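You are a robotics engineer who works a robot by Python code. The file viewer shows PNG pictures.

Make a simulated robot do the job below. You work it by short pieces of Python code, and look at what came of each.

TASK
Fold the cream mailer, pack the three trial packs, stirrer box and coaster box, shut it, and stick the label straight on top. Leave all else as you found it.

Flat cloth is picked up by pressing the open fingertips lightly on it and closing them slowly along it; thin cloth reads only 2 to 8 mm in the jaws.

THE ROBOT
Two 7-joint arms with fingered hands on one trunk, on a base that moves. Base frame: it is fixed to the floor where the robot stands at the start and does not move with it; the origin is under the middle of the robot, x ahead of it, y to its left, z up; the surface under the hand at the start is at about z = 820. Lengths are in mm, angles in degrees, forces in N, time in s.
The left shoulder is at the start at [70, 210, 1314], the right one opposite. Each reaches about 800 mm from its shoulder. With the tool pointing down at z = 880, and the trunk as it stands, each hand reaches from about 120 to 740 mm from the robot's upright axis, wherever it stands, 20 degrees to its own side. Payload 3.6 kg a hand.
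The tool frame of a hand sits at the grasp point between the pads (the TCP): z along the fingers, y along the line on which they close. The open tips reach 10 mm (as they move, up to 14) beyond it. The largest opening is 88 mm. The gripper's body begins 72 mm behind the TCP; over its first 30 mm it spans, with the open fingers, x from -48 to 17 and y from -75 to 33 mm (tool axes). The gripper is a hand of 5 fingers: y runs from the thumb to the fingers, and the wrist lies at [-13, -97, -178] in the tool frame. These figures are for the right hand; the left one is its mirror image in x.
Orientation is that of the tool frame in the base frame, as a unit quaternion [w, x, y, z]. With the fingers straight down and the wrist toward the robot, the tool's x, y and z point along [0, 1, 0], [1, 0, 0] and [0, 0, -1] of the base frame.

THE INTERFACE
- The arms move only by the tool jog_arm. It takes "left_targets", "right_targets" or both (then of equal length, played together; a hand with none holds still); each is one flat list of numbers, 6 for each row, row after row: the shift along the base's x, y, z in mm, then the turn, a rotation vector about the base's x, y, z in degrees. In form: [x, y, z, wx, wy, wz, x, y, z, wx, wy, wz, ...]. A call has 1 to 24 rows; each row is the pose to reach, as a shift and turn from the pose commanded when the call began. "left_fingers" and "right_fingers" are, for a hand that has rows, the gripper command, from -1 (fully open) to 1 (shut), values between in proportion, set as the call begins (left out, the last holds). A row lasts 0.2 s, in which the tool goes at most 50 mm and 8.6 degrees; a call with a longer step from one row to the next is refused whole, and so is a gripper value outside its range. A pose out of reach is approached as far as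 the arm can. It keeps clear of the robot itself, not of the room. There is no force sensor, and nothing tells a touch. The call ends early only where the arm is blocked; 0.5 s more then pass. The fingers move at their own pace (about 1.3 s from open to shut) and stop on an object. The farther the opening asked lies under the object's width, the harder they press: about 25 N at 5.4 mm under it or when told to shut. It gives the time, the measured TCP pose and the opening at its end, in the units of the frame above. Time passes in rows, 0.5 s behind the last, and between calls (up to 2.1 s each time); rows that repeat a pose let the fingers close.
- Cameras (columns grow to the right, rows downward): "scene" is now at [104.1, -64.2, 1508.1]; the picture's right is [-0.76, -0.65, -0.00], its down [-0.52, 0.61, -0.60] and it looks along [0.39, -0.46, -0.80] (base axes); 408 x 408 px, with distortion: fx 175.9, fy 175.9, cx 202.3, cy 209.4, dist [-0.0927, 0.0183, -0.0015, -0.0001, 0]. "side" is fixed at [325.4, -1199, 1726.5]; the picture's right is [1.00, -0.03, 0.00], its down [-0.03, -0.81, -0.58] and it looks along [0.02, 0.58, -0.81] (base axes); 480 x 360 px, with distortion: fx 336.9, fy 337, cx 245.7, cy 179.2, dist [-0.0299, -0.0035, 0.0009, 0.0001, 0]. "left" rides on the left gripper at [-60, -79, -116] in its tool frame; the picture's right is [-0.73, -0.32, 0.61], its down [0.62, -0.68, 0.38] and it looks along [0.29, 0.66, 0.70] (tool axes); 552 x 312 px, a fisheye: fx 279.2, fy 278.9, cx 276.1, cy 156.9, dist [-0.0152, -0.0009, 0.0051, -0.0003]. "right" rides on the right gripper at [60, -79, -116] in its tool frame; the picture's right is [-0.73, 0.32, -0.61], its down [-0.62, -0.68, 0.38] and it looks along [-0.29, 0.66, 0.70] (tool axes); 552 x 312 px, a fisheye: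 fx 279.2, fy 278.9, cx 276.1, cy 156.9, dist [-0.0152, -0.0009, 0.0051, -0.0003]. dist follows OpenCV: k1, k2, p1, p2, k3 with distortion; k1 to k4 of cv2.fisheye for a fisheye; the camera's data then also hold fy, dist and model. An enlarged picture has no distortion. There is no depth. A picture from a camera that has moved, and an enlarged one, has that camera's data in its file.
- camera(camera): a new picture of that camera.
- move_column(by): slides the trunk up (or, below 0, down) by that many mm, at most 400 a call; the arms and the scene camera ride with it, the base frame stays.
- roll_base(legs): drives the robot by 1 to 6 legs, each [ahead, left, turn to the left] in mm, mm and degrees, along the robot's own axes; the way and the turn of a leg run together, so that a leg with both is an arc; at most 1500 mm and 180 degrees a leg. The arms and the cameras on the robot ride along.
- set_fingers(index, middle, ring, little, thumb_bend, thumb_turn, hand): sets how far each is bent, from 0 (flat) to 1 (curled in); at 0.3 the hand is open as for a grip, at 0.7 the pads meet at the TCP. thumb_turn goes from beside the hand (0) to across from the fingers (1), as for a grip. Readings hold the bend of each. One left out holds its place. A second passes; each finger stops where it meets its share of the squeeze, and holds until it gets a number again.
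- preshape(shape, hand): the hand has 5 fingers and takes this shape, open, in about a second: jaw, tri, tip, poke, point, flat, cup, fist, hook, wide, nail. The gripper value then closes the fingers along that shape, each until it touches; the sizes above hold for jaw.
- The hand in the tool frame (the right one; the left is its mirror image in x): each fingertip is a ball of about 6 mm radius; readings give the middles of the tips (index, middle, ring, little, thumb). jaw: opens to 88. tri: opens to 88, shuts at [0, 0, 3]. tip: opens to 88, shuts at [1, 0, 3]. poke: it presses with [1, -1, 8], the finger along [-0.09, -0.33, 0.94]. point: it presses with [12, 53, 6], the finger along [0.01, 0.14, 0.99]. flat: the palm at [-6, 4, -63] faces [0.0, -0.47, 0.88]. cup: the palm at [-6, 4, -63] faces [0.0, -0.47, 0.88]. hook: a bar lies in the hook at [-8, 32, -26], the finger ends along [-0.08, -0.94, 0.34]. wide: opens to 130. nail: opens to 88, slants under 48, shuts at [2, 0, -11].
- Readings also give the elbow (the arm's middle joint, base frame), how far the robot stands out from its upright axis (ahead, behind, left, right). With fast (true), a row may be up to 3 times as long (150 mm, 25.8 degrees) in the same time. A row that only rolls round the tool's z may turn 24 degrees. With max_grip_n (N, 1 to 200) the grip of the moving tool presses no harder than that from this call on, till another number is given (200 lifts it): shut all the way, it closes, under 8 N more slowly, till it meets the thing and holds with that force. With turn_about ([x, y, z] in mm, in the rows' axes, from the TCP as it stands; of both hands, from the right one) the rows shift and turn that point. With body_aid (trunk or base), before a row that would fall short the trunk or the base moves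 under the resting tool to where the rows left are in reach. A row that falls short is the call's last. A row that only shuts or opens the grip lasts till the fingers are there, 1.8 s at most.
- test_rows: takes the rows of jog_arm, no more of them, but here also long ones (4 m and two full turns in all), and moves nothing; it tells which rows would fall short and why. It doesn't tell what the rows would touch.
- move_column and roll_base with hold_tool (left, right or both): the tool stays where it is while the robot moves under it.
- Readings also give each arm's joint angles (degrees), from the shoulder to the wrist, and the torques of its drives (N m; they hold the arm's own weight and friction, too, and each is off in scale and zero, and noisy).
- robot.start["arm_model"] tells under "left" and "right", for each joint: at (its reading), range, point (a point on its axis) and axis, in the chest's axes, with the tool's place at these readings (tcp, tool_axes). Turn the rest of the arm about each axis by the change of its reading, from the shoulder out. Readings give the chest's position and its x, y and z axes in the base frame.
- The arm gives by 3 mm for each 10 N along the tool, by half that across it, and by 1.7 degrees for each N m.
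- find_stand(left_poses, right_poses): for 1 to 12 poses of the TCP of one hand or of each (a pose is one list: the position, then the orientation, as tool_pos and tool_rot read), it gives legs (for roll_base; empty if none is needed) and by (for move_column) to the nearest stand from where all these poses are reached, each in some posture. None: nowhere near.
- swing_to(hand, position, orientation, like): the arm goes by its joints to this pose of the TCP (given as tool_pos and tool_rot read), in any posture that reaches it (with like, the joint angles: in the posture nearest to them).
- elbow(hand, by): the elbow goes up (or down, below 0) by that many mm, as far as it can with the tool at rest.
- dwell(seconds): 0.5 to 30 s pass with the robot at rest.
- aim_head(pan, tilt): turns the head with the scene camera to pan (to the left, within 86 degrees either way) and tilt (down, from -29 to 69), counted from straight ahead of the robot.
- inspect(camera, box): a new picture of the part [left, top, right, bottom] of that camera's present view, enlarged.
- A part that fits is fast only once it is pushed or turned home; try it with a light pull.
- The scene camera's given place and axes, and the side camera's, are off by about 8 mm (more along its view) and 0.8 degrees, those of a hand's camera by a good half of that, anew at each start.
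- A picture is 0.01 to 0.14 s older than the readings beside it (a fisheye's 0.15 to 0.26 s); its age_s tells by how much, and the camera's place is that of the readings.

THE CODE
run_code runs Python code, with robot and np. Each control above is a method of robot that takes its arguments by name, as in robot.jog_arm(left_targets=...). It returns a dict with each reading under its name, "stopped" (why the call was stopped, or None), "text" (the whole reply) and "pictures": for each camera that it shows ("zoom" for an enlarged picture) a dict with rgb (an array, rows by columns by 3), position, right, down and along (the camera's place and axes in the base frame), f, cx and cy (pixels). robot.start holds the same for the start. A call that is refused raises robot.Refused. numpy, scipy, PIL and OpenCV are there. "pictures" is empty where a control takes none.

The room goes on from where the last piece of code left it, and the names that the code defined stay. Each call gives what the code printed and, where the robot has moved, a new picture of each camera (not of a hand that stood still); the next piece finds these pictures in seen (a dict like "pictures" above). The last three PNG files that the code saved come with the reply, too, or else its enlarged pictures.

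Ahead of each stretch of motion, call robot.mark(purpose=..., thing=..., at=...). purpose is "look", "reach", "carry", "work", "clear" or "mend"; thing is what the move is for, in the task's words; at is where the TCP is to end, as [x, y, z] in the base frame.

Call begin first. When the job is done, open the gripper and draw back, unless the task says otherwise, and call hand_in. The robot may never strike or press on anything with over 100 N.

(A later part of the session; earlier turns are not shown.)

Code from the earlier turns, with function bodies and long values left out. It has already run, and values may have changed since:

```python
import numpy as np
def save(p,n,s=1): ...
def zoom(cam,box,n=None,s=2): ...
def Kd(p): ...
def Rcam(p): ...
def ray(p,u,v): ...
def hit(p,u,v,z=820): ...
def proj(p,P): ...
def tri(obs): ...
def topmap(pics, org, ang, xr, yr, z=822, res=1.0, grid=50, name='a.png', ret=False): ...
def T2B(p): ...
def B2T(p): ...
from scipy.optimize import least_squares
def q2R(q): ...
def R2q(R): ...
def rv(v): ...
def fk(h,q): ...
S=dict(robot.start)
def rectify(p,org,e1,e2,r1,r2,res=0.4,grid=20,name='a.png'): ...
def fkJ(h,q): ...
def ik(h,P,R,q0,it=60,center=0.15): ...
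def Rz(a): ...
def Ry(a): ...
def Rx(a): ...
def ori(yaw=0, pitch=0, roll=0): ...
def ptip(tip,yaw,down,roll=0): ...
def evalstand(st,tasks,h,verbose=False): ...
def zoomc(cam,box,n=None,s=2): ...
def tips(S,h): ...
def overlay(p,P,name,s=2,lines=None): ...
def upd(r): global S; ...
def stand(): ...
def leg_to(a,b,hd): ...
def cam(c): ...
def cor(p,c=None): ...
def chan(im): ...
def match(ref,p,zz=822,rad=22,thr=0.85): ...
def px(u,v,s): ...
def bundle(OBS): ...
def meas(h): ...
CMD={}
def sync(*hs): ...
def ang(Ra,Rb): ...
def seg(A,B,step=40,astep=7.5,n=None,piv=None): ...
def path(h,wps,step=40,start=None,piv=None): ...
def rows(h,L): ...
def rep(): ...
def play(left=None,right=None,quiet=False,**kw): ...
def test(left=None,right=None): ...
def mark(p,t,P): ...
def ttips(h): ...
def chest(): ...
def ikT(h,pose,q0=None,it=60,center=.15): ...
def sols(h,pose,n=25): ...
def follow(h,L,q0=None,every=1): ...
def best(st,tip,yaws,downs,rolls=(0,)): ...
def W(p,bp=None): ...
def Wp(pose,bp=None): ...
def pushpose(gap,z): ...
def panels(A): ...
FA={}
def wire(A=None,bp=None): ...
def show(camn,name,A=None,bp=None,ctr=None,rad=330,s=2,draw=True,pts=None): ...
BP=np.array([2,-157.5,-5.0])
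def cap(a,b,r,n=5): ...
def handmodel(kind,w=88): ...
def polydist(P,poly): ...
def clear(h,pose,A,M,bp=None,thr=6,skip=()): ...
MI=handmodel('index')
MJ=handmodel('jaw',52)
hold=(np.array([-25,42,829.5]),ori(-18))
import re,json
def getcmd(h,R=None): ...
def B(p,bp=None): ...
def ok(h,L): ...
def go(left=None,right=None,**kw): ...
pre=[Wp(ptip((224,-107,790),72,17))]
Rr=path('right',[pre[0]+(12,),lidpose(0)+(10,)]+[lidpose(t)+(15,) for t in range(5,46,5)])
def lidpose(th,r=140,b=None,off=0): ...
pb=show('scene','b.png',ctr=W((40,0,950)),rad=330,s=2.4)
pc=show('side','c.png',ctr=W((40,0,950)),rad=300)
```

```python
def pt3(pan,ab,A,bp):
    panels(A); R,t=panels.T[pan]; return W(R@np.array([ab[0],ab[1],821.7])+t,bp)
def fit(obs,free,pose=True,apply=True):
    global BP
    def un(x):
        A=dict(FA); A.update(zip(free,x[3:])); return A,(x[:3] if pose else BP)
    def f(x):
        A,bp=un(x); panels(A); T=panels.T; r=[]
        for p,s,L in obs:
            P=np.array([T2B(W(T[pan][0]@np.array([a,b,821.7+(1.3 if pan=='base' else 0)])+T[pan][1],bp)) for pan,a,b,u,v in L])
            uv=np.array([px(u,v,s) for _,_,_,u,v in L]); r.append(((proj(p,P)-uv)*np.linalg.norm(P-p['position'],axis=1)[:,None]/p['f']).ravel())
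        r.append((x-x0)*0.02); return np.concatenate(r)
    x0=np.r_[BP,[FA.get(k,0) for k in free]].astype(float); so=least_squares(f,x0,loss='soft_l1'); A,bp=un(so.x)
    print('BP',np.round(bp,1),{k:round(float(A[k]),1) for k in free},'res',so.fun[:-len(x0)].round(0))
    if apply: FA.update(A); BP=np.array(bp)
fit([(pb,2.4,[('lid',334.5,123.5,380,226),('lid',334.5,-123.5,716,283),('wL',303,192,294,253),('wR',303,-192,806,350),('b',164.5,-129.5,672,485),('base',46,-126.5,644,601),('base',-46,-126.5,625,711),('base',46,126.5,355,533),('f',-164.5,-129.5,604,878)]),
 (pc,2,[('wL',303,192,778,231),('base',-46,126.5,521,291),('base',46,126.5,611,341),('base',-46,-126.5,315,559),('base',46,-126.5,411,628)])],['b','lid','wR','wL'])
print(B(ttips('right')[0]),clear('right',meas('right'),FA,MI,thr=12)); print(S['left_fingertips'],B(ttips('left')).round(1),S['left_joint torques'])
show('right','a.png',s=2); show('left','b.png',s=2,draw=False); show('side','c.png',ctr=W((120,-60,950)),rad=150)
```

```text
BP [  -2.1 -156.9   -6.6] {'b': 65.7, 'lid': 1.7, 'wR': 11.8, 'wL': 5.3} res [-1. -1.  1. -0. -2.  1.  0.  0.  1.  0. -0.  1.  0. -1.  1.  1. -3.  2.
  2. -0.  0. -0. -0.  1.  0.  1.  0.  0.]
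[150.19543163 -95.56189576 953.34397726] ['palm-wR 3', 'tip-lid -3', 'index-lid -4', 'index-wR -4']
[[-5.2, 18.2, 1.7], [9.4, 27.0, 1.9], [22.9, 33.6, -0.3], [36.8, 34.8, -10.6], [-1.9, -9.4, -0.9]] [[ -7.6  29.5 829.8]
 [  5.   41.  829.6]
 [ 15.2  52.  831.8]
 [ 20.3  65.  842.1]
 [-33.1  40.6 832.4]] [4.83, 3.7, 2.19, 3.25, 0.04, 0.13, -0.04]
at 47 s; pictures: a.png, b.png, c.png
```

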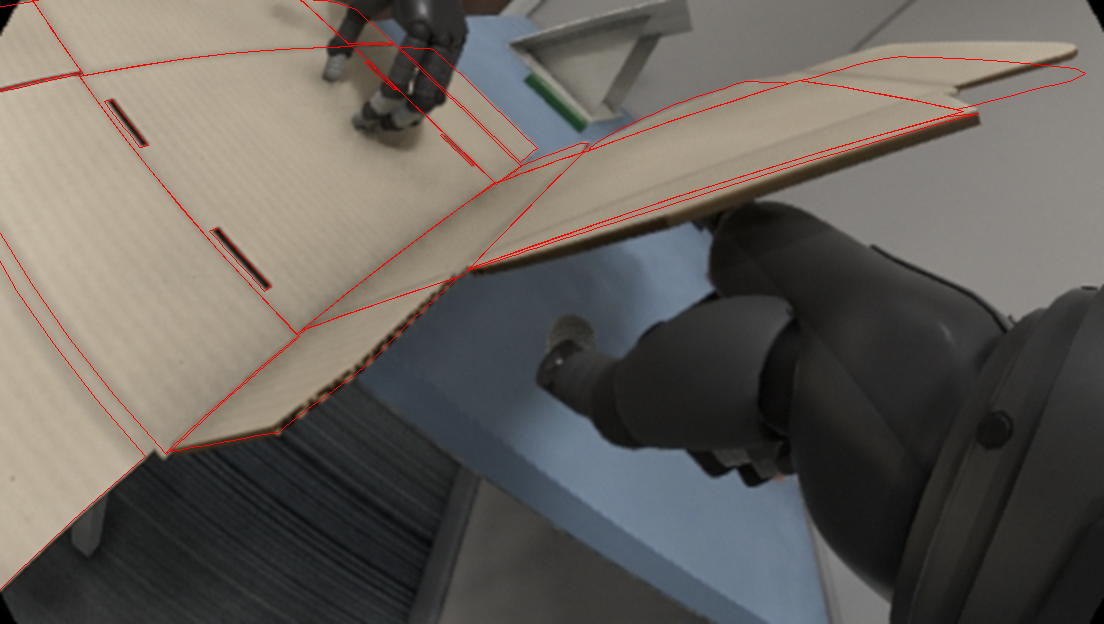

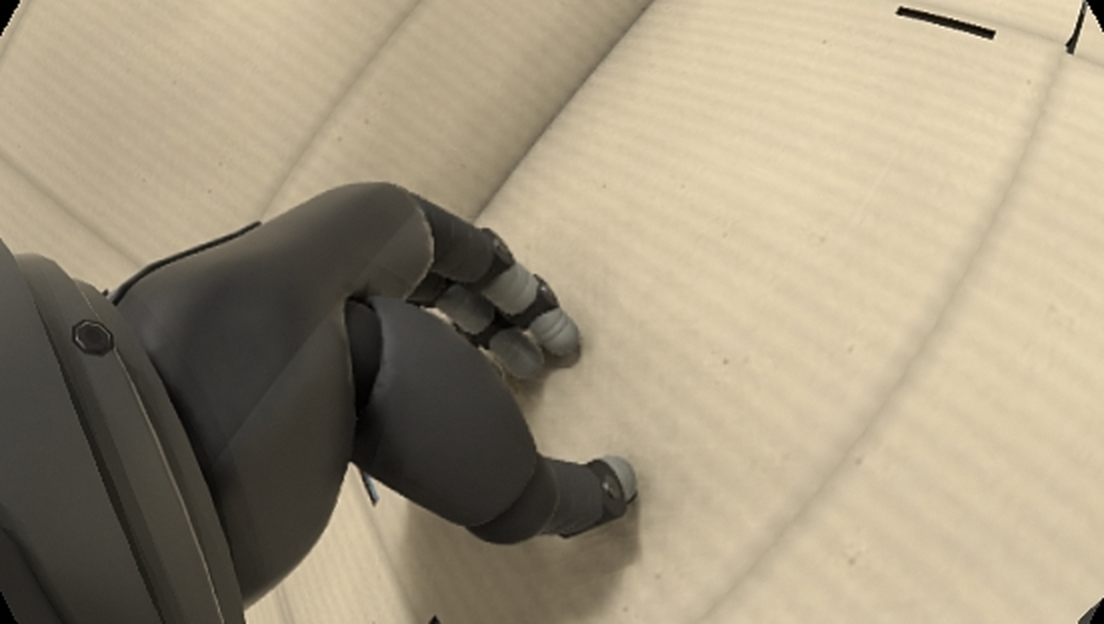

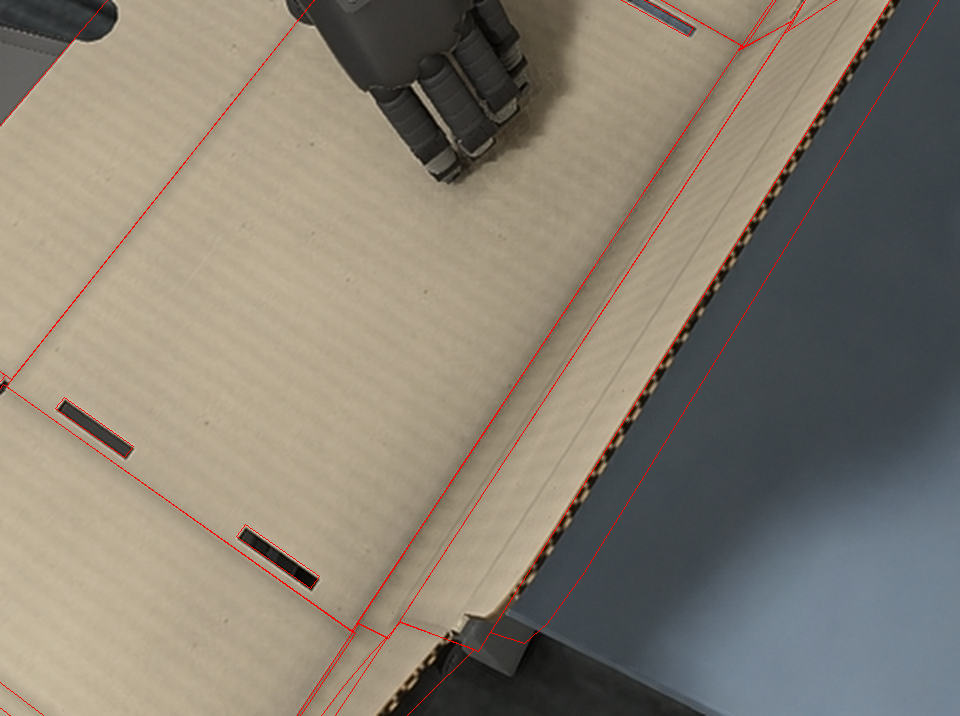

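```python
print(S['right_joint torques'],S['right_fingertips'][0])
mark('look','cream mailer',lidpose(42)[0])
go(right=path('right',[lidpose(t)+(15,) for t in (60,50,42)]))
print(S['right_joint torques'],S['right_fingertips'][0])
pr=show('right','a.png',s=2,draw=False); pc=show('side','c.png',ctr=W((80,0,920)),rad=300)
```

```text
[11.04, 5.79, 7.29, 3.44, 0.49, 0.16, 0.05] [6.4, 83.1, -24.5]
left [ -21.6 -115.   831.8] err [-2.4 -1.5  2.3] 0.5 w 51.6 q [ 16.  36. -55. 120.  15. -64.  31.] elb [-305.  155.  997.]
right [ 179.4 -349.4  860.9] err [ 0.1 -2.2 -0.9] 0.4 w 50.9 q [ 34.  38. -36.  67. 104. -62. -79.] elb [-108. -580. 1050.]
[12.36, 4.98, 6.64, 2.84, 0.42, 0.11, -0.05] [10.2, 80.9, -21.0]
at 49 s; pictures: scene, right, side, a.png, c.png
```

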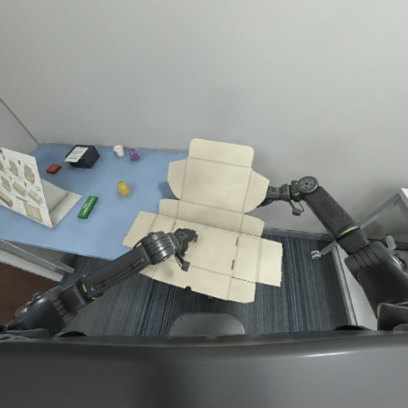

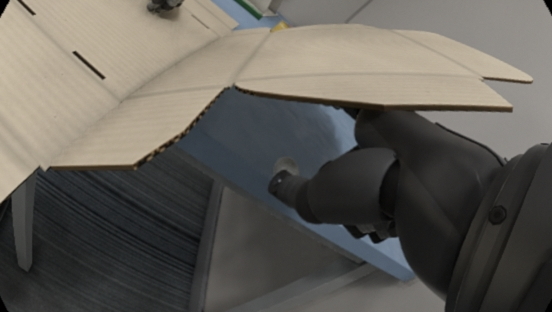

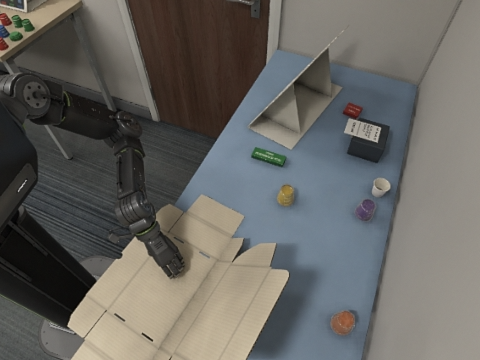

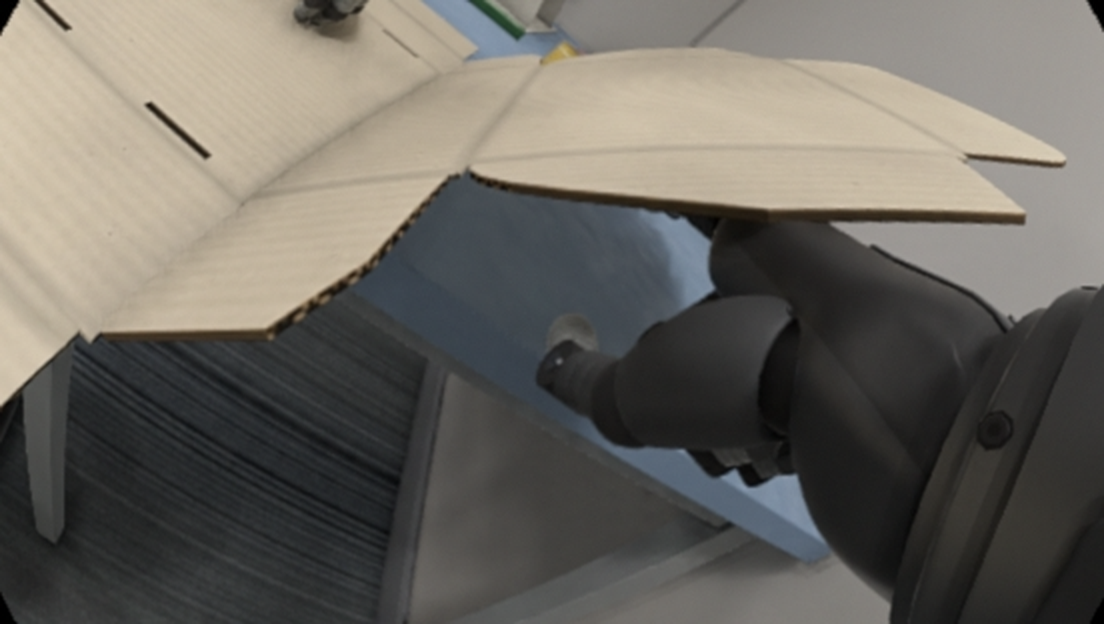

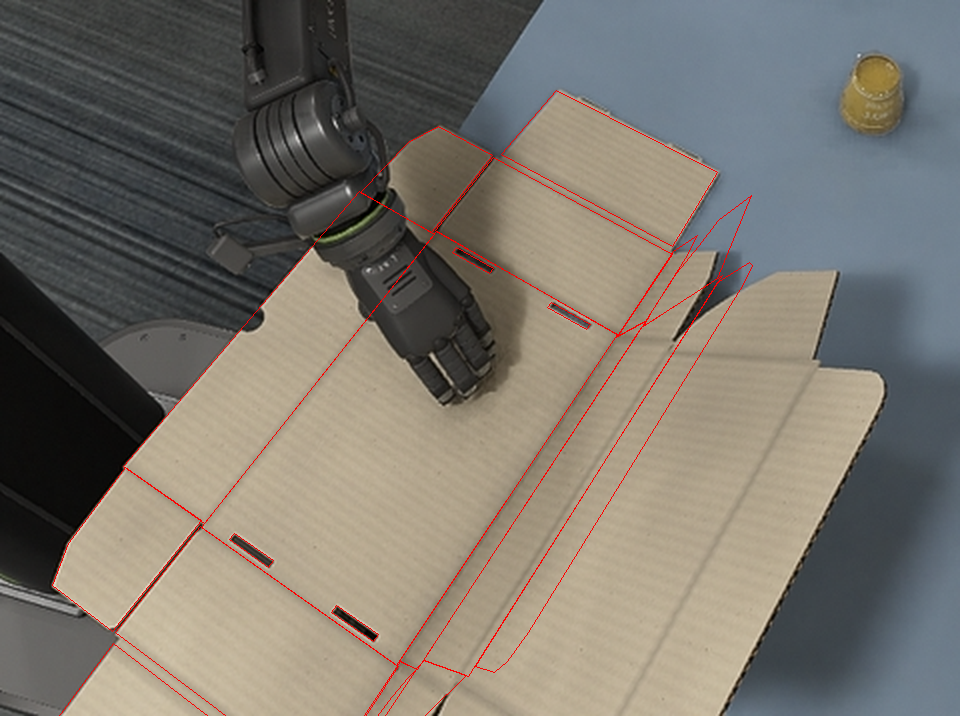

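```python
FA.update(b=48,wL=0,wR=5)
fit([(pc,2,[('wL',303,192,837,271),('lid',334.5,123.5,820,362),('bL',147,212,716,253),('b',164.5,129.5,675,338),('base',-46,126.5,475,260),('base',46,126.5,569,316),('base',-46,-126.5,251,550),('base',46,-126.5,355,622),('tuck',401,112,881,374)]),
 (pr,2,[('wR',303,-192,1025,217),('wR',239,-192,768,214),('lid',334.5,-123.5,968,157),('bR',147,-212,272,335),('tuck',401,-112,1062,157),('base',46,-126.5,178,128)])],['b','lid','wR','wL','tuck','bR'])
print(clear('right',meas('right'),FA,MI,thr=15))
zoomc('right',[300,70,440,150],'a.png',2)
zoomc('scene',[245,170,300,220],'b.png',2)
```

```text
BP [  -1.3 -156.7   -6.7] {'b': 47.6, 'lid': 1.2, 'wR': 7.0, 'wL': -0.7, 'tuck': 2.6, 'bR': -0.8} res [ 1. -1. -0. -2.  1. -1. -2.  3. -1.  0.  1. -1.  1.  0.  1.  1.  1.  1.
 -0. -0. -1. -0. -1.  1. -1.  0.  3. -1. -1.  0.]
['palm-wR -2', 'index-lid 8', 'index-wR 2']
at 49 s; pictures: a.png, b.png
```

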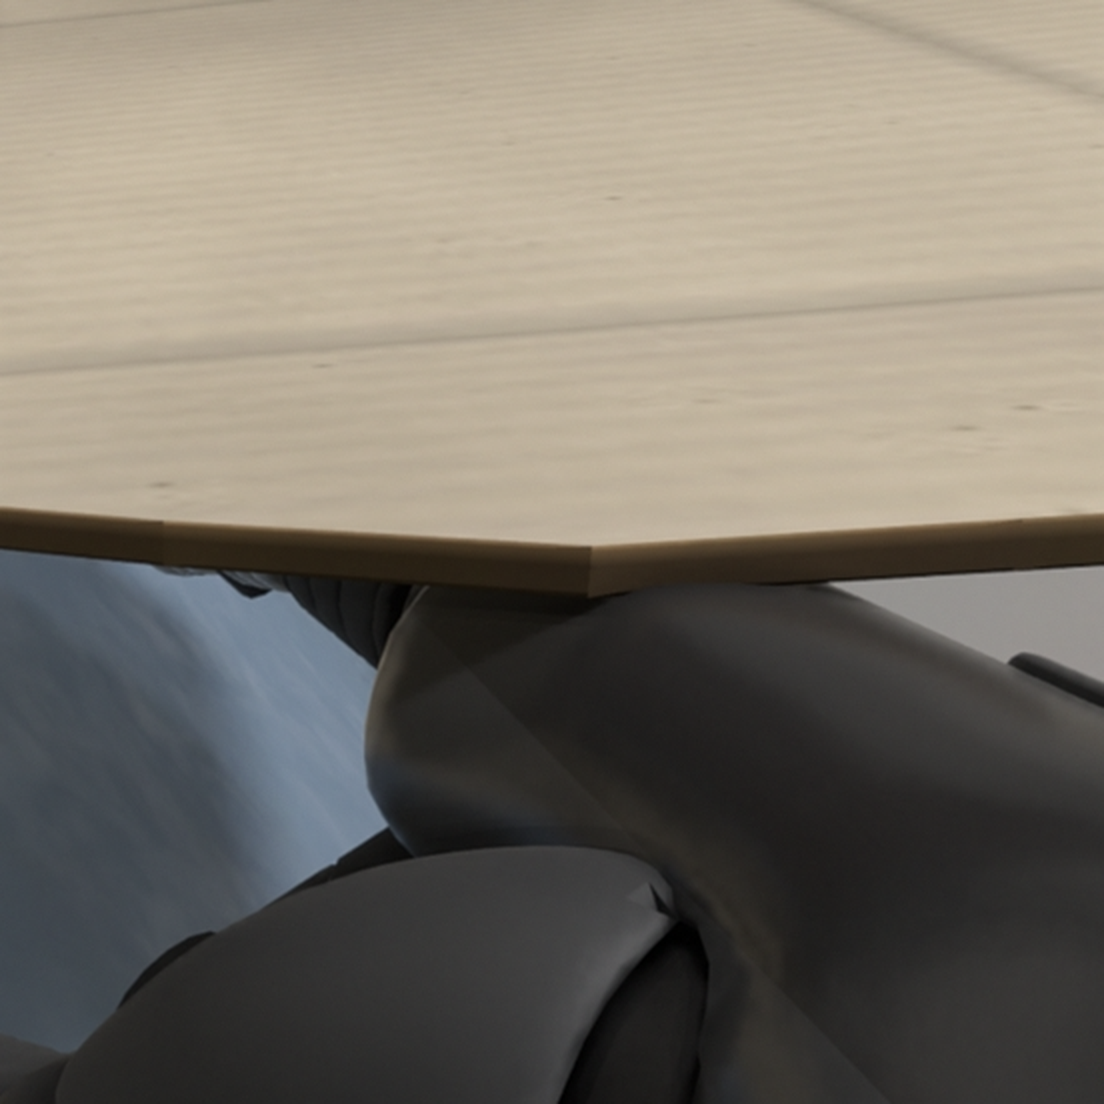

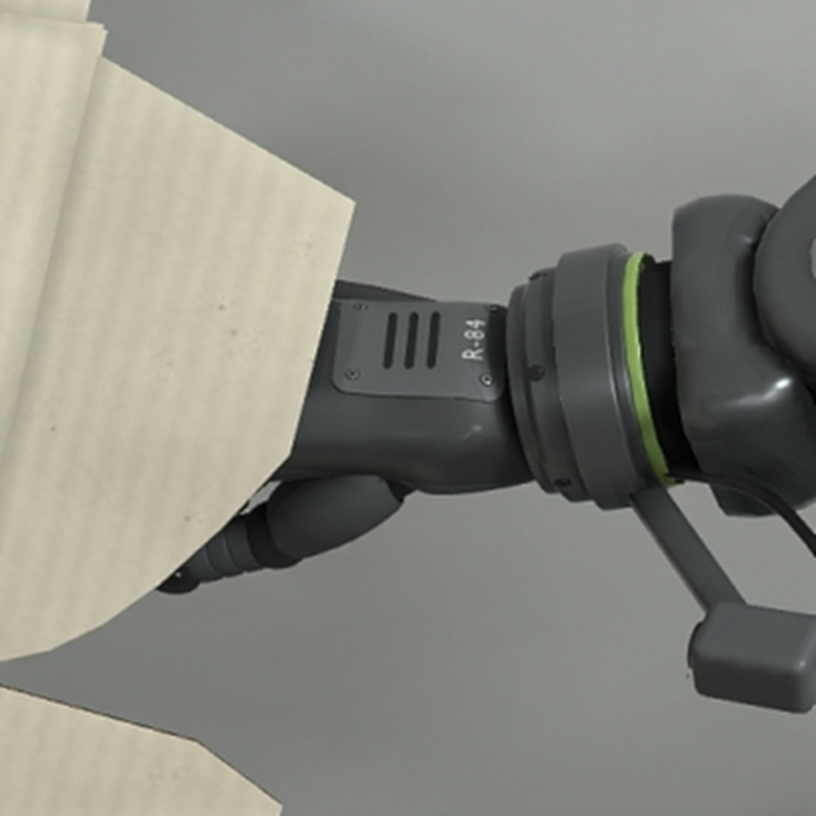

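```python
mark('clear','cream mailer',lidpose(8)[0])
go(right=path('right',[lidpose(t)+(15,) for t in (32,22,12,6)]))
print(S['left_fingertips'])
pr=show('right','a.png',s=2,draw=False); pc=show('side','c.png',ctr=W((120,0,880)),rad=300)
```

```text
left [ -21.8 -115.2  831.6] err [-2.5 -1.7  2.1] 0.4 w 52.1 q [ 16.  36. -55. 120.  15. -65.  31.] elb [-303.  153.  995.]
right [ 198.7 -355.6  782.4] err [ 1.8 -0.   1.5] 0.4 w 50.9 q [ 32.  30. -33.  51. 104. -54. -88.] elb [-112. -545. 1024.]
[[-5.4, 31.5, 2.9], [9.5, 33.2, 3.3], [22.9, 33.6, -0.3], [36.2, 33.7, -10.0], [0.1, -33.4, 2.0]]
at 51 s; pictures: scene, right, side, a.png, c.png
```

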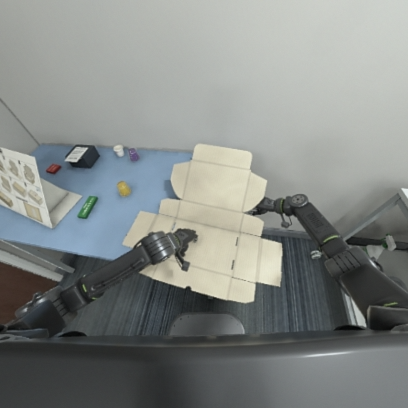

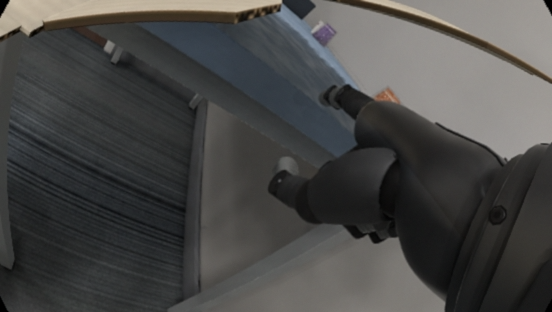

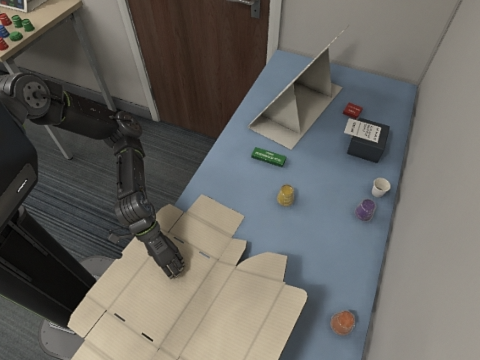

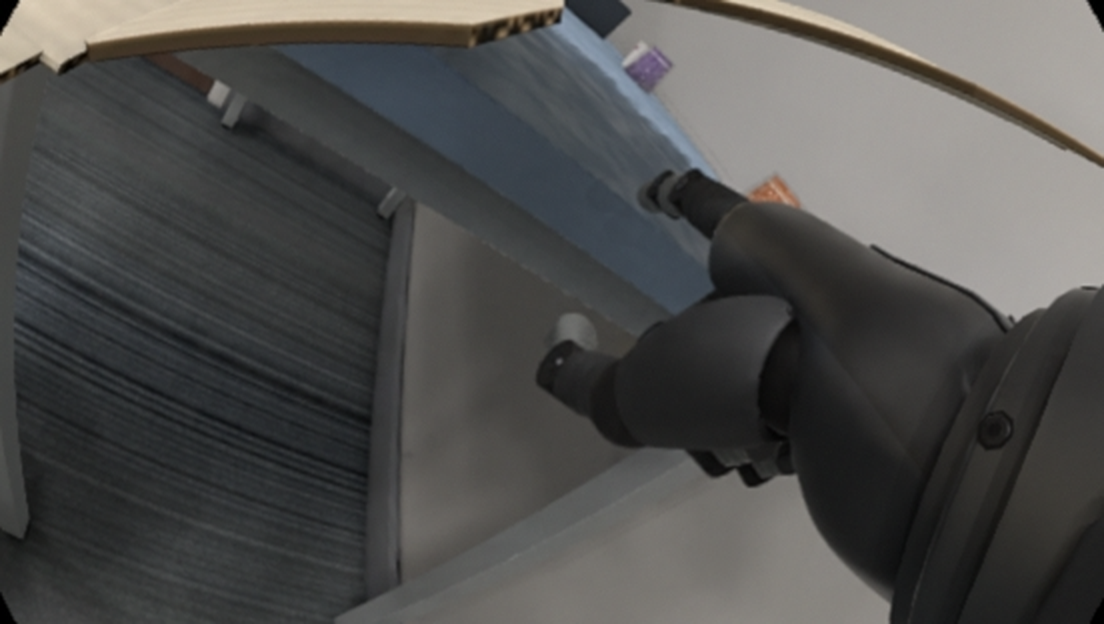

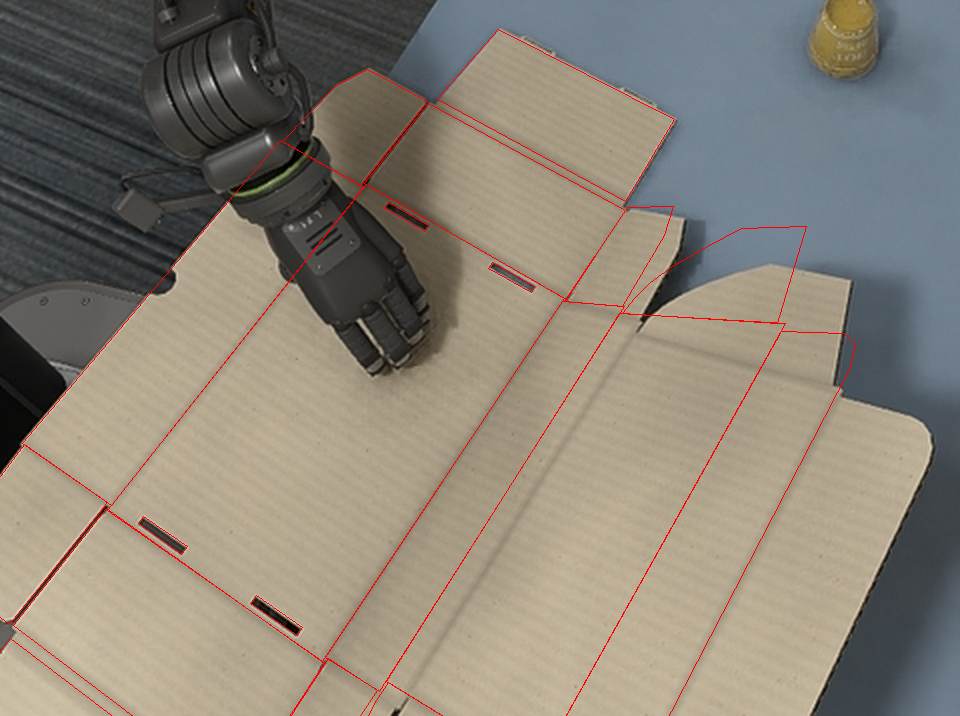

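```python
FA.update(b=30,wL=0,wR=0)
fit([(pc,2,[('wL',303,192,851,281),('wL',239,192,772,264),('lid',334.5,123.5,841,390),('bL',147,212,686,220),('b',164.5,129.5,644,320),('base',-46,126.5,406,215),('base',46,126.5,512,276),('base',-46,-126.5,163,535),('base',46,-126.5,276,614),('tuck',401,112,926,422)]),
 (pr,2,[('bR',147,-212,472,36),('bR',158.5,-187,560,15)])],['b','lid','wL','tuck'])
show('scene','a.png',ctr=W((80,0,880)),rad=330,s=2.4)
```

```text
BP [  -1.7 -156.    -6.8] {'b': 33.5, 'lid': 1.3, 'wL': 0.4, 'tuck': 8.9} res [ 1. -0.  0. -0.  1. -1. -0.  0. -2.  2.  0. -0. -0. -0. -1. -2. -0. -0.
 -1.  1.  2.  0.  2.  0.]
at 51 s; pictures: a.png
```

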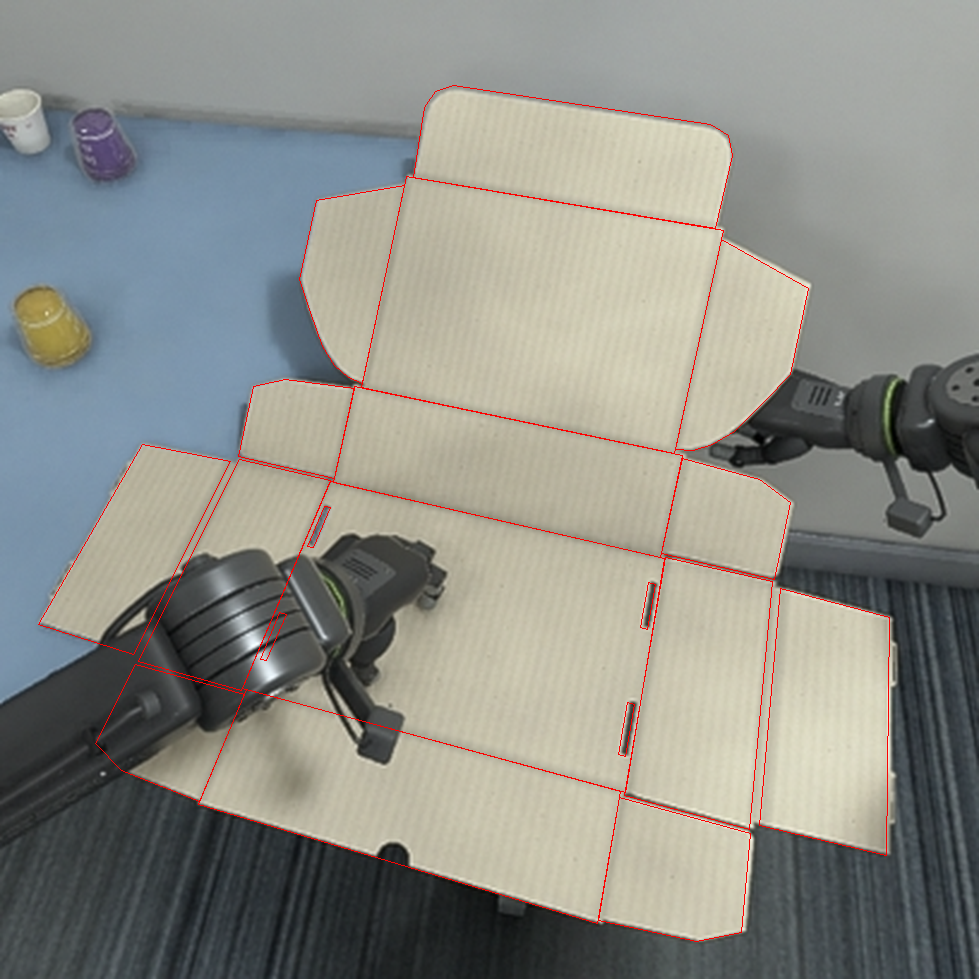

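```python
FA=dict(b=33.5,lid=1,wR=3,tuck=3)
def fwpose(th,r=56,b=-100,off=0):
    t=np.radians(th); o=7.4+off; tip=(-86.5-r*np.cos(t)-o*np.sin(t),b,821.7+r*np.sin(t)-o*np.cos(t))
    return Wp(ptip(tip,np.interp(th,[0,60,120,170],[64,68,85,92]),np.interp(th,[0,80,130,170],[15,20,38,52])))
MW=handmodel('jaw',128); MW['ftips'][:,2]-=13.5; MW['ttip'][:,2]-=14
hold=(np.array([38,45,813.5]),ori(-72))
ths=[-25,0,20,40,60,80,100,120,140,160,172]
for th in ths: print(th,clear('right',fwpose(th),dict(FA,f=max(0,th)),MI),clear('left',Wp(hold),dict(FA,f=max(0,th)),MW,skip=('ftips','ttip','fing','thumb')))
for dz in (0,60):
    S['chest position']=list(np.array(S['chest position'])+[0,0,dz]); print(dz)
    follow('right',[fwpose(t) for t in ths],q0=[10,40,-30,100,80,-50,-60]); follow('left',[Wp(hold)]*2)
    S['chest position']=list(np.array(S['chest position'])-[0,0,dz])
```

```text
-25 ['palm-fR -9', 'index-fR 5', 'fist-fR 1'] []
0 ['palm-fR -7', 'tip-f -0', 'index-f -9', 'index-fR -6', 'fist-fR -6'] []
20 ['palm-fR -10', 'tip-f -0', 'index-f -5', 'index-fR -6', 'fist-fR -9'] []
40 ['palm-fR -11', 'tip-f -0', 'index-f -1', 'index-fR -0', 'fist-fR -9'] []
60 ['palm-fR -8', 'tip-f -0', 'index-f 0', 'index-fR 4', 'fist-fR -9'] []
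80 ['palm-fR -8', 'tip-f 0', 'index-f 1', 'index-fR 5', 'fist-fR -9'] []
100 ['palm-fR 3', 'tip-f -0', 'index-f 1', 'fist-fR -8'] []
120 ['tip-f -0', 'index-f 3', 'fist-fR -9', 'thumb-fR -3'] []
140 ['tip-f -0', 'index-f 5', 'fist-fR -3', 'thumb-fR -4'] []
160 ['tip-f -0', 'thumb-fR -0'] []
172 ['tip-f 0', 'thumb-fR 3'] []
0
0 [-176. -302.  741.] [-37.  39. -31. 113.  53.  -4. -47.] 0.0 29 elb [-395. -634. 1034.] wr [-250. -440.  869.]
1 [-184. -301.  764.] [-43.  38. -26. 119.  47.  -7. -44.] 0.0 23 elb [-416. -633. 1044.] wr [-258. -439.  892.]
2 [-182. -302.  785.] [-45.  39. -23. 124.  41. -13. -37.] 0.0 20 elb [-421. -637. 1051.] wr [-252. -440.  917.]
3 [-174. -305.  805.] [-45.  41. -22. 129.  35. -17. -28.] 0.0 15 elb [-410. -648. 1056.] wr [-239. -441.  940.]
4 [-160. -308.  821.] [-41.  46. -23. 132.  31. -21. -19.] 0.0 12 elb [-386. -662. 1060.] wr [-220. -443.  959.]
5 [-136. -313.  831.] [-29.  57. -30. 132.  35. -21. -14.] 0.0 12 elb [-322. -687. 1074.] wr [-181. -451.  973.]
6 [-111. -322.  843.] [-13.  63. -38. 133.  43. -32. -12.] 0.0 11 elb [-266. -694. 1087.] wr [-137. -445. 1002.]
7 [ -85. -329.  849.] [  3.  63. -45. 131.  53. -43. -17.] 0.0 13 elb [-225. -687. 1088.] wr [ -94. -434. 1022.]
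8 [ -65. -333.  849.] [ 15.  61. -52. 128.  55. -52. -17.] 0.0 16 elb [-195. -674. 1085.] wr [ -66. -417. 1033.]
9 [ -49. -336.  843.] [ 28.  58. -63. 125.  56. -59. -16.] 0.0 19 elb [-160. -660. 1089.] wr [ -43. -397. 1037.]
10 [ -43. -337.  837.] [ 37.  57. -72. 122.  57. -60. -14.] 0.0 21 elb [-139. -651. 1098.] wr [ -35. -385. 1034.]
0 [  41. -116.  814.] [ 53.  34. -83.  87.  87. -46. -47.] 0.0 35 elb [-175.  164. 1083.] wr [ 35. -18. 991.]
1 [  41. -116.  814.] [ 51.  33. -80.  87.  85. -48. -47.] 0.0 33 elb [-180.  162. 1075.] wr [ 35. -18. 991.]
60
0 [-176. -302.  741.] [-15.  46. -62.  98.  73.  17. -55.] 0.0 46 elb [-308. -638. 1077.] wr [-250. -440.  869.]
1 [-184. -301.  764.] [-21.  47. -56. 104.  81.  14. -65.] 0.1 40 elb [-327. -647. 1086.] wr [-258. -439.  892.]
2 [-182. -302.  785.] [-20.  51. -57. 110. 100.  14. -83.] 0.0 34 elb [-316. -660. 1099.] wr [-252. -440.  917.]
3 [-174. -305.  805.] [ -8.  57. -70. 115. 114.  20. -91.] 0.0 29 elb [-273. -673. 1115.] wr [-239. -441.  940.]
4 [-160. -308.  821.] [  4.  61. -81. 119. 122.  23. -93.] 0.0 25 elb [-237. -679. 1131.] wr [-220. -443.  959.]
5 [-136. -313.  831.] [ 22.  64. -94. 120. 128.  19. -93.] 0.0 24 elb [-196. -680. 1154.] wr [-181. -451.  973.]
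6 [-111. -322.  843.] [  58.   61. -127.  122.  145.   20.  -97.] 0.0 19 elb [-121. -661. 1199.] wr [-137. -445. 1002.]
7 [ -85. -329.  849.] [  81.   49. -147.  121.  152.   20.  -91.] 3.9 0 elb [ -57. -616. 1248.] wr [ -93. -432. 1023.]
8 [ -65. -333.  849.] [  90.   41. -147.  119.  164.   18.  -97.] 64.2 0 elb [ -28. -578. 1278.] wr [ -52. -394. 1053.]
9 [ -49. -336.  843.] [  99.   29. -147.  119.  164.   17.  -85.] 151.2 0 elb [  -2. -516. 1322.] wr [ -31. -335. 1094.]
10 [ -43. -337.  837.] [ 102.   22. -147.  119.  162.   17.  -77.] 187.1 0 elb [   5. -482. 1339.] wr [ -33. -307. 1108.]
0 [  41. -116.  814.] [ 48.  29. -84.  75.  90. -41. -57.] 0.0 40 elb [-176.  140. 1118.] wr [ 35. -18. 991.]
1 [  41. -116.  814.] [ 45.  28. -79.  75.  87. -44. -57.] 0.0 37 elb [-185.  136. 1107.] wr [ 35. -18. 991.]
at 51 s; pictures: none, as the robot has not moved
```

```python
def fwpose(th,r=56,b=-108,off=0):
    t=np.radians(th); o=7.4+off; tip=(-86.5-r*np.cos(t)-o*np.sin(t),b,821.7+r*np.sin(t)-o*np.cos(t))
    return Wp(ptip(tip,np.interp(th,[0,60,120,170],[62,64,78,85]),np.interp(th,[0,80,130,170],[4,14,28,40]),np.interp(th,[0,80,170],[15,55,75])))
for th in ths: print(th,clear('right',fwpose(th),dict(FA,f=max(0,th)),MI))
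follow('right',[fwpose(t) for t in ths],q0=[-10,40,-30,100,80,-10,-40])
P,R=CMD['right']
tr=[Wp(ptip((215,-235,840),72,20))+(30,),Wp(ptip((120,-270,900),66,25))+(45,),Wp(ptip((-120,-240,900),60,20,10))+(48,),Wp(ptip((-205,-180,850),58,8,15))+(40,),Wp(ptip((-195,-150,795),60,4,15))+(30,),fwpose(-22)+(20,)]
Rr=path('right',tr); print(len(Rr))
for p in Rr: print(clear('right',p,FA,MI,thr=10),end=' ')
ok('right',Rr+path('right',[fwpose(t) for t in ths[1:]],start=Rr[-1]))
```

```text
-25 []
0 ['palm-fR -4', 'tip-f -0', 'index-f -3', 'index-fR -4', 'fist-fR -1']
20 ['palm-fR 2', 'tip-f -0', 'index-f -1', 'index-fR 0', 'fist-fR 5']
40 ['tip-f -0', 'index-f 1', 'index-fR 3']
60 ['tip-f -0', 'index-f 2', 'index-fR 5']
80 ['tip-f 0', 'index-f 2', 'index-fR 6']
100 ['palm-fR -2', 'tip-f -0', 'index-f 3', 'fist-fR -1']
120 ['palm-fR -5', 'tip-f -0', 'index-f 3', 'fist-fR -5']
140 ['palm-fR -1', 'tip-f -0', 'index-f 4', 'fist-fR -1']
160 ['tip-f -0', 'index-f 6', 'fist-fR -3']
172 ['tip-f 0', 'fist-fR -4', 'fist-sR 0']
0 [-187. -290.  729.] [ -44.   15.   -8.  100.  111.  -37. -107.] 0.0 22 elb [-468. -535. 1010.] wr [-261. -455.  819.]
1 [-195. -289.  752.] [ -48.   14.   -6.  107.  106.  -37. -103.] 0.1 18 elb [-486. -533. 1023.] wr [-269. -454.  842.]
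2 [-205. -285.  776.] [-49.  20.  -9. 113. 103. -33. -85.] 0.1 17 elb [-479. -565. 1034.] wr [-264. -456.  867.]
3 [-207. -282.  801.] [-48.  30. -14. 118. 101. -27. -67.] 0.0 18 elb [-454. -606. 1044.] wr [-253. -458.  891.]
4 [-202. -279.  824.] [-45.  40. -20. 122. 102. -20. -50.] 0.0 21 elb [-413. -645. 1054.] wr [-237. -460.  910.]
5 [-190. -283.  844.] [-38.  49. -24. 123. 103. -21. -34.] 0.1 21 elb [-367. -669. 1061.] wr [-203. -468.  925.]
6 [-171. -291.  856.] [-24.  60. -34. 125.  98. -20. -14.] 0.0 19 elb [-302. -693. 1082.] wr [-164. -472.  948.]
7 [-152. -298.  862.] [-14.  63. -38. 124.  95. -27.  -0.] 0.0 20 elb [-269. -695. 1087.] wr [-126. -472.  964.]
8 [-136. -301.  862.] [ -7.  62. -40. 123.  91. -34.  11.] 0.0 21 elb [-250. -690. 1084.] wr [ -97. -466.  973.]
9 [-123. -303.  856.] [ -0.  60. -43. 120.  87. -42.  21.] 0.0 24 elb [-235. -682. 1076.] wr [ -74. -458.  978.]
10 [-118. -303.  850.] [  3.  60. -45. 118.  86. -44.  24.] 0.0 26 elb [-225. -677. 1073.] wr [ -64. -452.  976.]
25
[] [] [] [] [] [] [] [] [] [] [] [] [] [] [] [] [] [] [] [] [] [] [] [] []
at 51 s; pictures: scene, side
```

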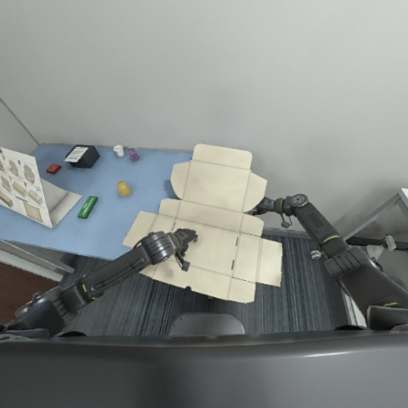

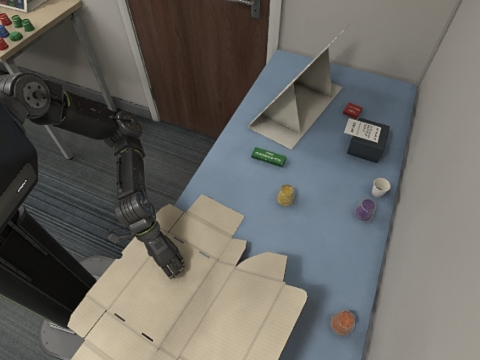

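```python
def fwpose(th,r=56,b=-112,off=0):
    t=np.radians(th); o=7.4+off; tip=(-86.5-r*np.cos(t)-o*np.sin(t),b,821.7+r*np.sin(t)-o*np.cos(t))
    return Wp(ptip(tip,np.interp(th,[0,60,120,170],[62,62,68,76]),np.interp(th,[0,80,130,170],[3,14,32,48]),np.interp(th,[0,80,170],[15,58,85])))
hold=(np.array([36,45,829.5]),ori(-66))
for th in ths: print(th,clear('right',fwpose(th),dict(FA,f=max(0,th)),MI),clear('left',Wp(hold),dict(FA,f=max(0,th)),MJ,skip=('ftips','ttip')))
Rr=path('right',tr[:-1]+[fwpose(-22)+(20,)])[:]
P,R=CMD['left']
L=path('left',[(P+[0,0,2],R),Wp((hold[0]+[0,0,2],hold[1]))+(8,),Wp(hold)+(2,)])
F=path('right',[fwpose(t)+(14,) for t in range(-10,171,10)],start=Rr[-1])
print(ok('right',Rr+F))
mark('reach','cream mailer',Rr[-1][0]); go(L,Rr)
print(B(ttips('left')).round(1),B(ttips('right')[0]).round(1))
show('scene','a.png',ctr=W((0,0,850)),rad=300,s=2.4)
```

```text
-25 [] []
0 ['palm-fR -2', 'tip-f -0', 'index-f -2', 'index-fR -3', 'fist-fR 0'] []
20 ['palm-fR 4', 'tip-f -0', 'index-f -1', 'index-fR 0'] []
40 ['tip-f -0', 'index-f 1', 'index-fR 3'] []
60 ['tip-f -0', 'index-f 2', 'index-fR 4'] []
80 ['tip-f 0', 'index-f 3', 'index-fR 5'] []
100 ['tip-f 0', 'index-f 4', 'index-fR 6'] []
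120 ['tip-f -0', 'index-f 5'] []
140 ['tip-f -0'] []
160 ['tip-f -0'] []
172 ['tip-f 0'] []
True
left [  38.5 -114.8  832.5] err [-1.   0.8  3. ] 0.6 w 52.7 q [ 42.  35. -67.  93.  74. -54. -38.] elb [-206.  165. 1054.]
right [-189.1 -291.4  729.9] err [-0.9  1.1 -0.2] 0.2 w 51.5 q [ -44.   14.   -7.  100.  112.  -38. -109.] elb [-468. -534. 1011.]
[[ 42.6  14.6 829.8]
 [ 56.9  18.2 829.6]
 [ 69.4  24.  833.1]
 [ 81.6  29.3 842.8]
 [ 21.4  76.4 830.1]] [-137.6 -111.2  792.8]
at 58 s; pictures: scene, right, left, side, a.png
```

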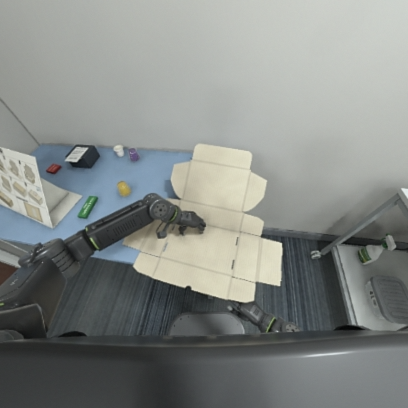

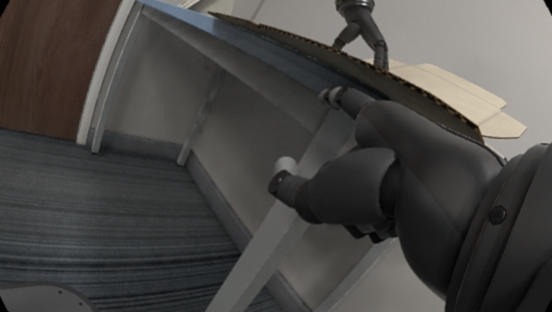

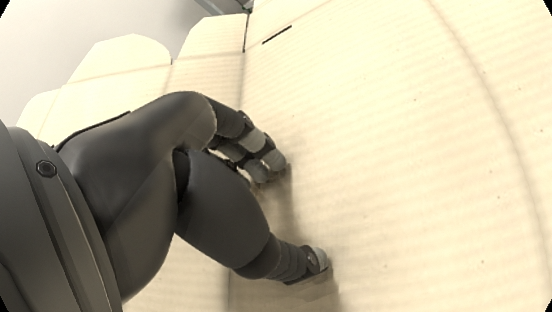

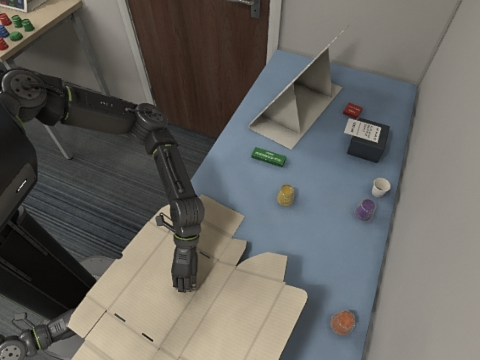

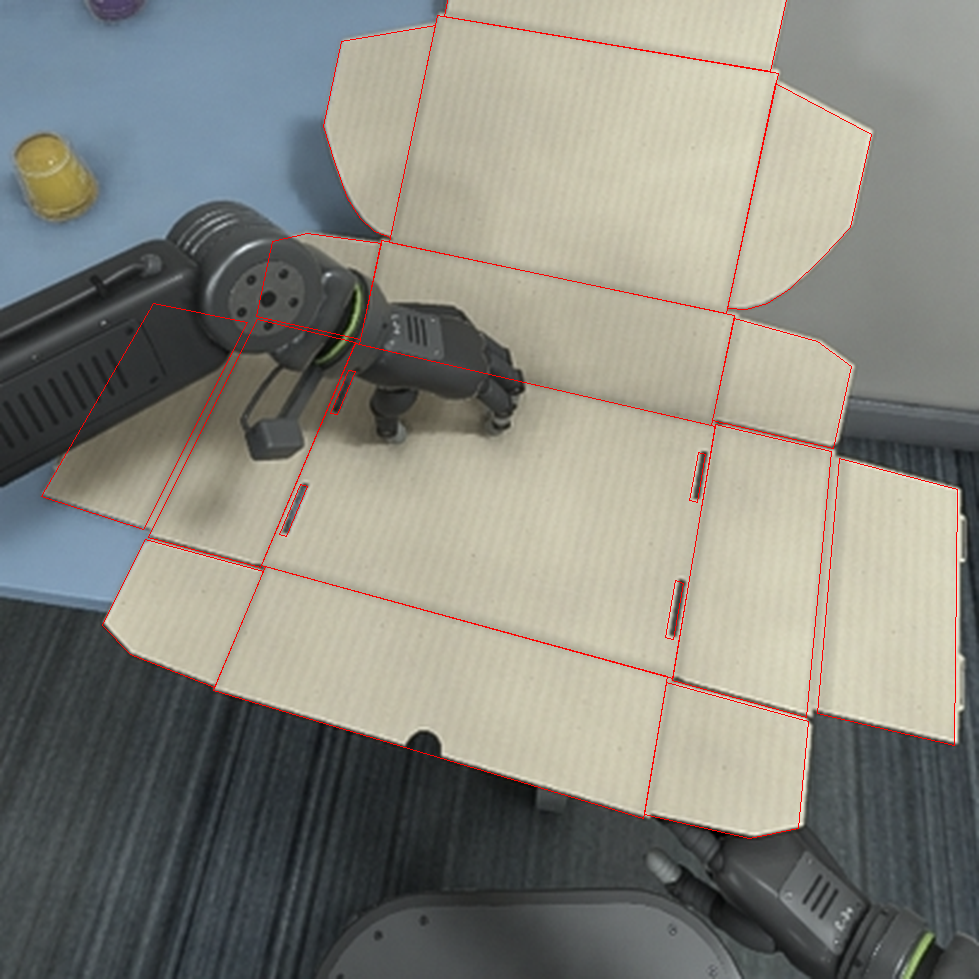

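```python
mark('work','cream mailer',fwpose(170)[0])
go(right=path('right',[fwpose(t)+(14,) for t in range(-10,101,10)]))
FA['f']=100
print(S['right_fingertips'][0],S['right_joint torques'],S['left_fingertips'])
show('scene','a.png',ctr=W((0,0,850)),rad=300,s=2.4); show('side','b.png',ctr=W((0,0,860)),rad=260)
```

```text
left [  39.3 -116.1  833.8] err [-0.1 -0.5  4.3] 0.4 w 56.4 q [ 43.  34. -67.  94.  74. -54. -38.] elb [-204.  162. 1057.]
right [-180.  -283.1  861.9] err [-1.8 -0.5 -0.1] 0.6 w 45.7 q [-33.  56. -29. 129.  79. -16.   7.] elb [-334. -687. 1077.]
[6.2, 75.5, -14.7] [1.79, 4.49, 5.68, 5.66, 0.17, 1.43, -0.04] [[-4.7, 32.5, 3.5], [8.8, 32.3, 3.1], [22.9, 33.6, -0.3], [36.2, 33.7, -10.0], [1.4, -34.2, 3.1]]
at 61 s; pictures: scene, right, left, side, a.png, b.png
```

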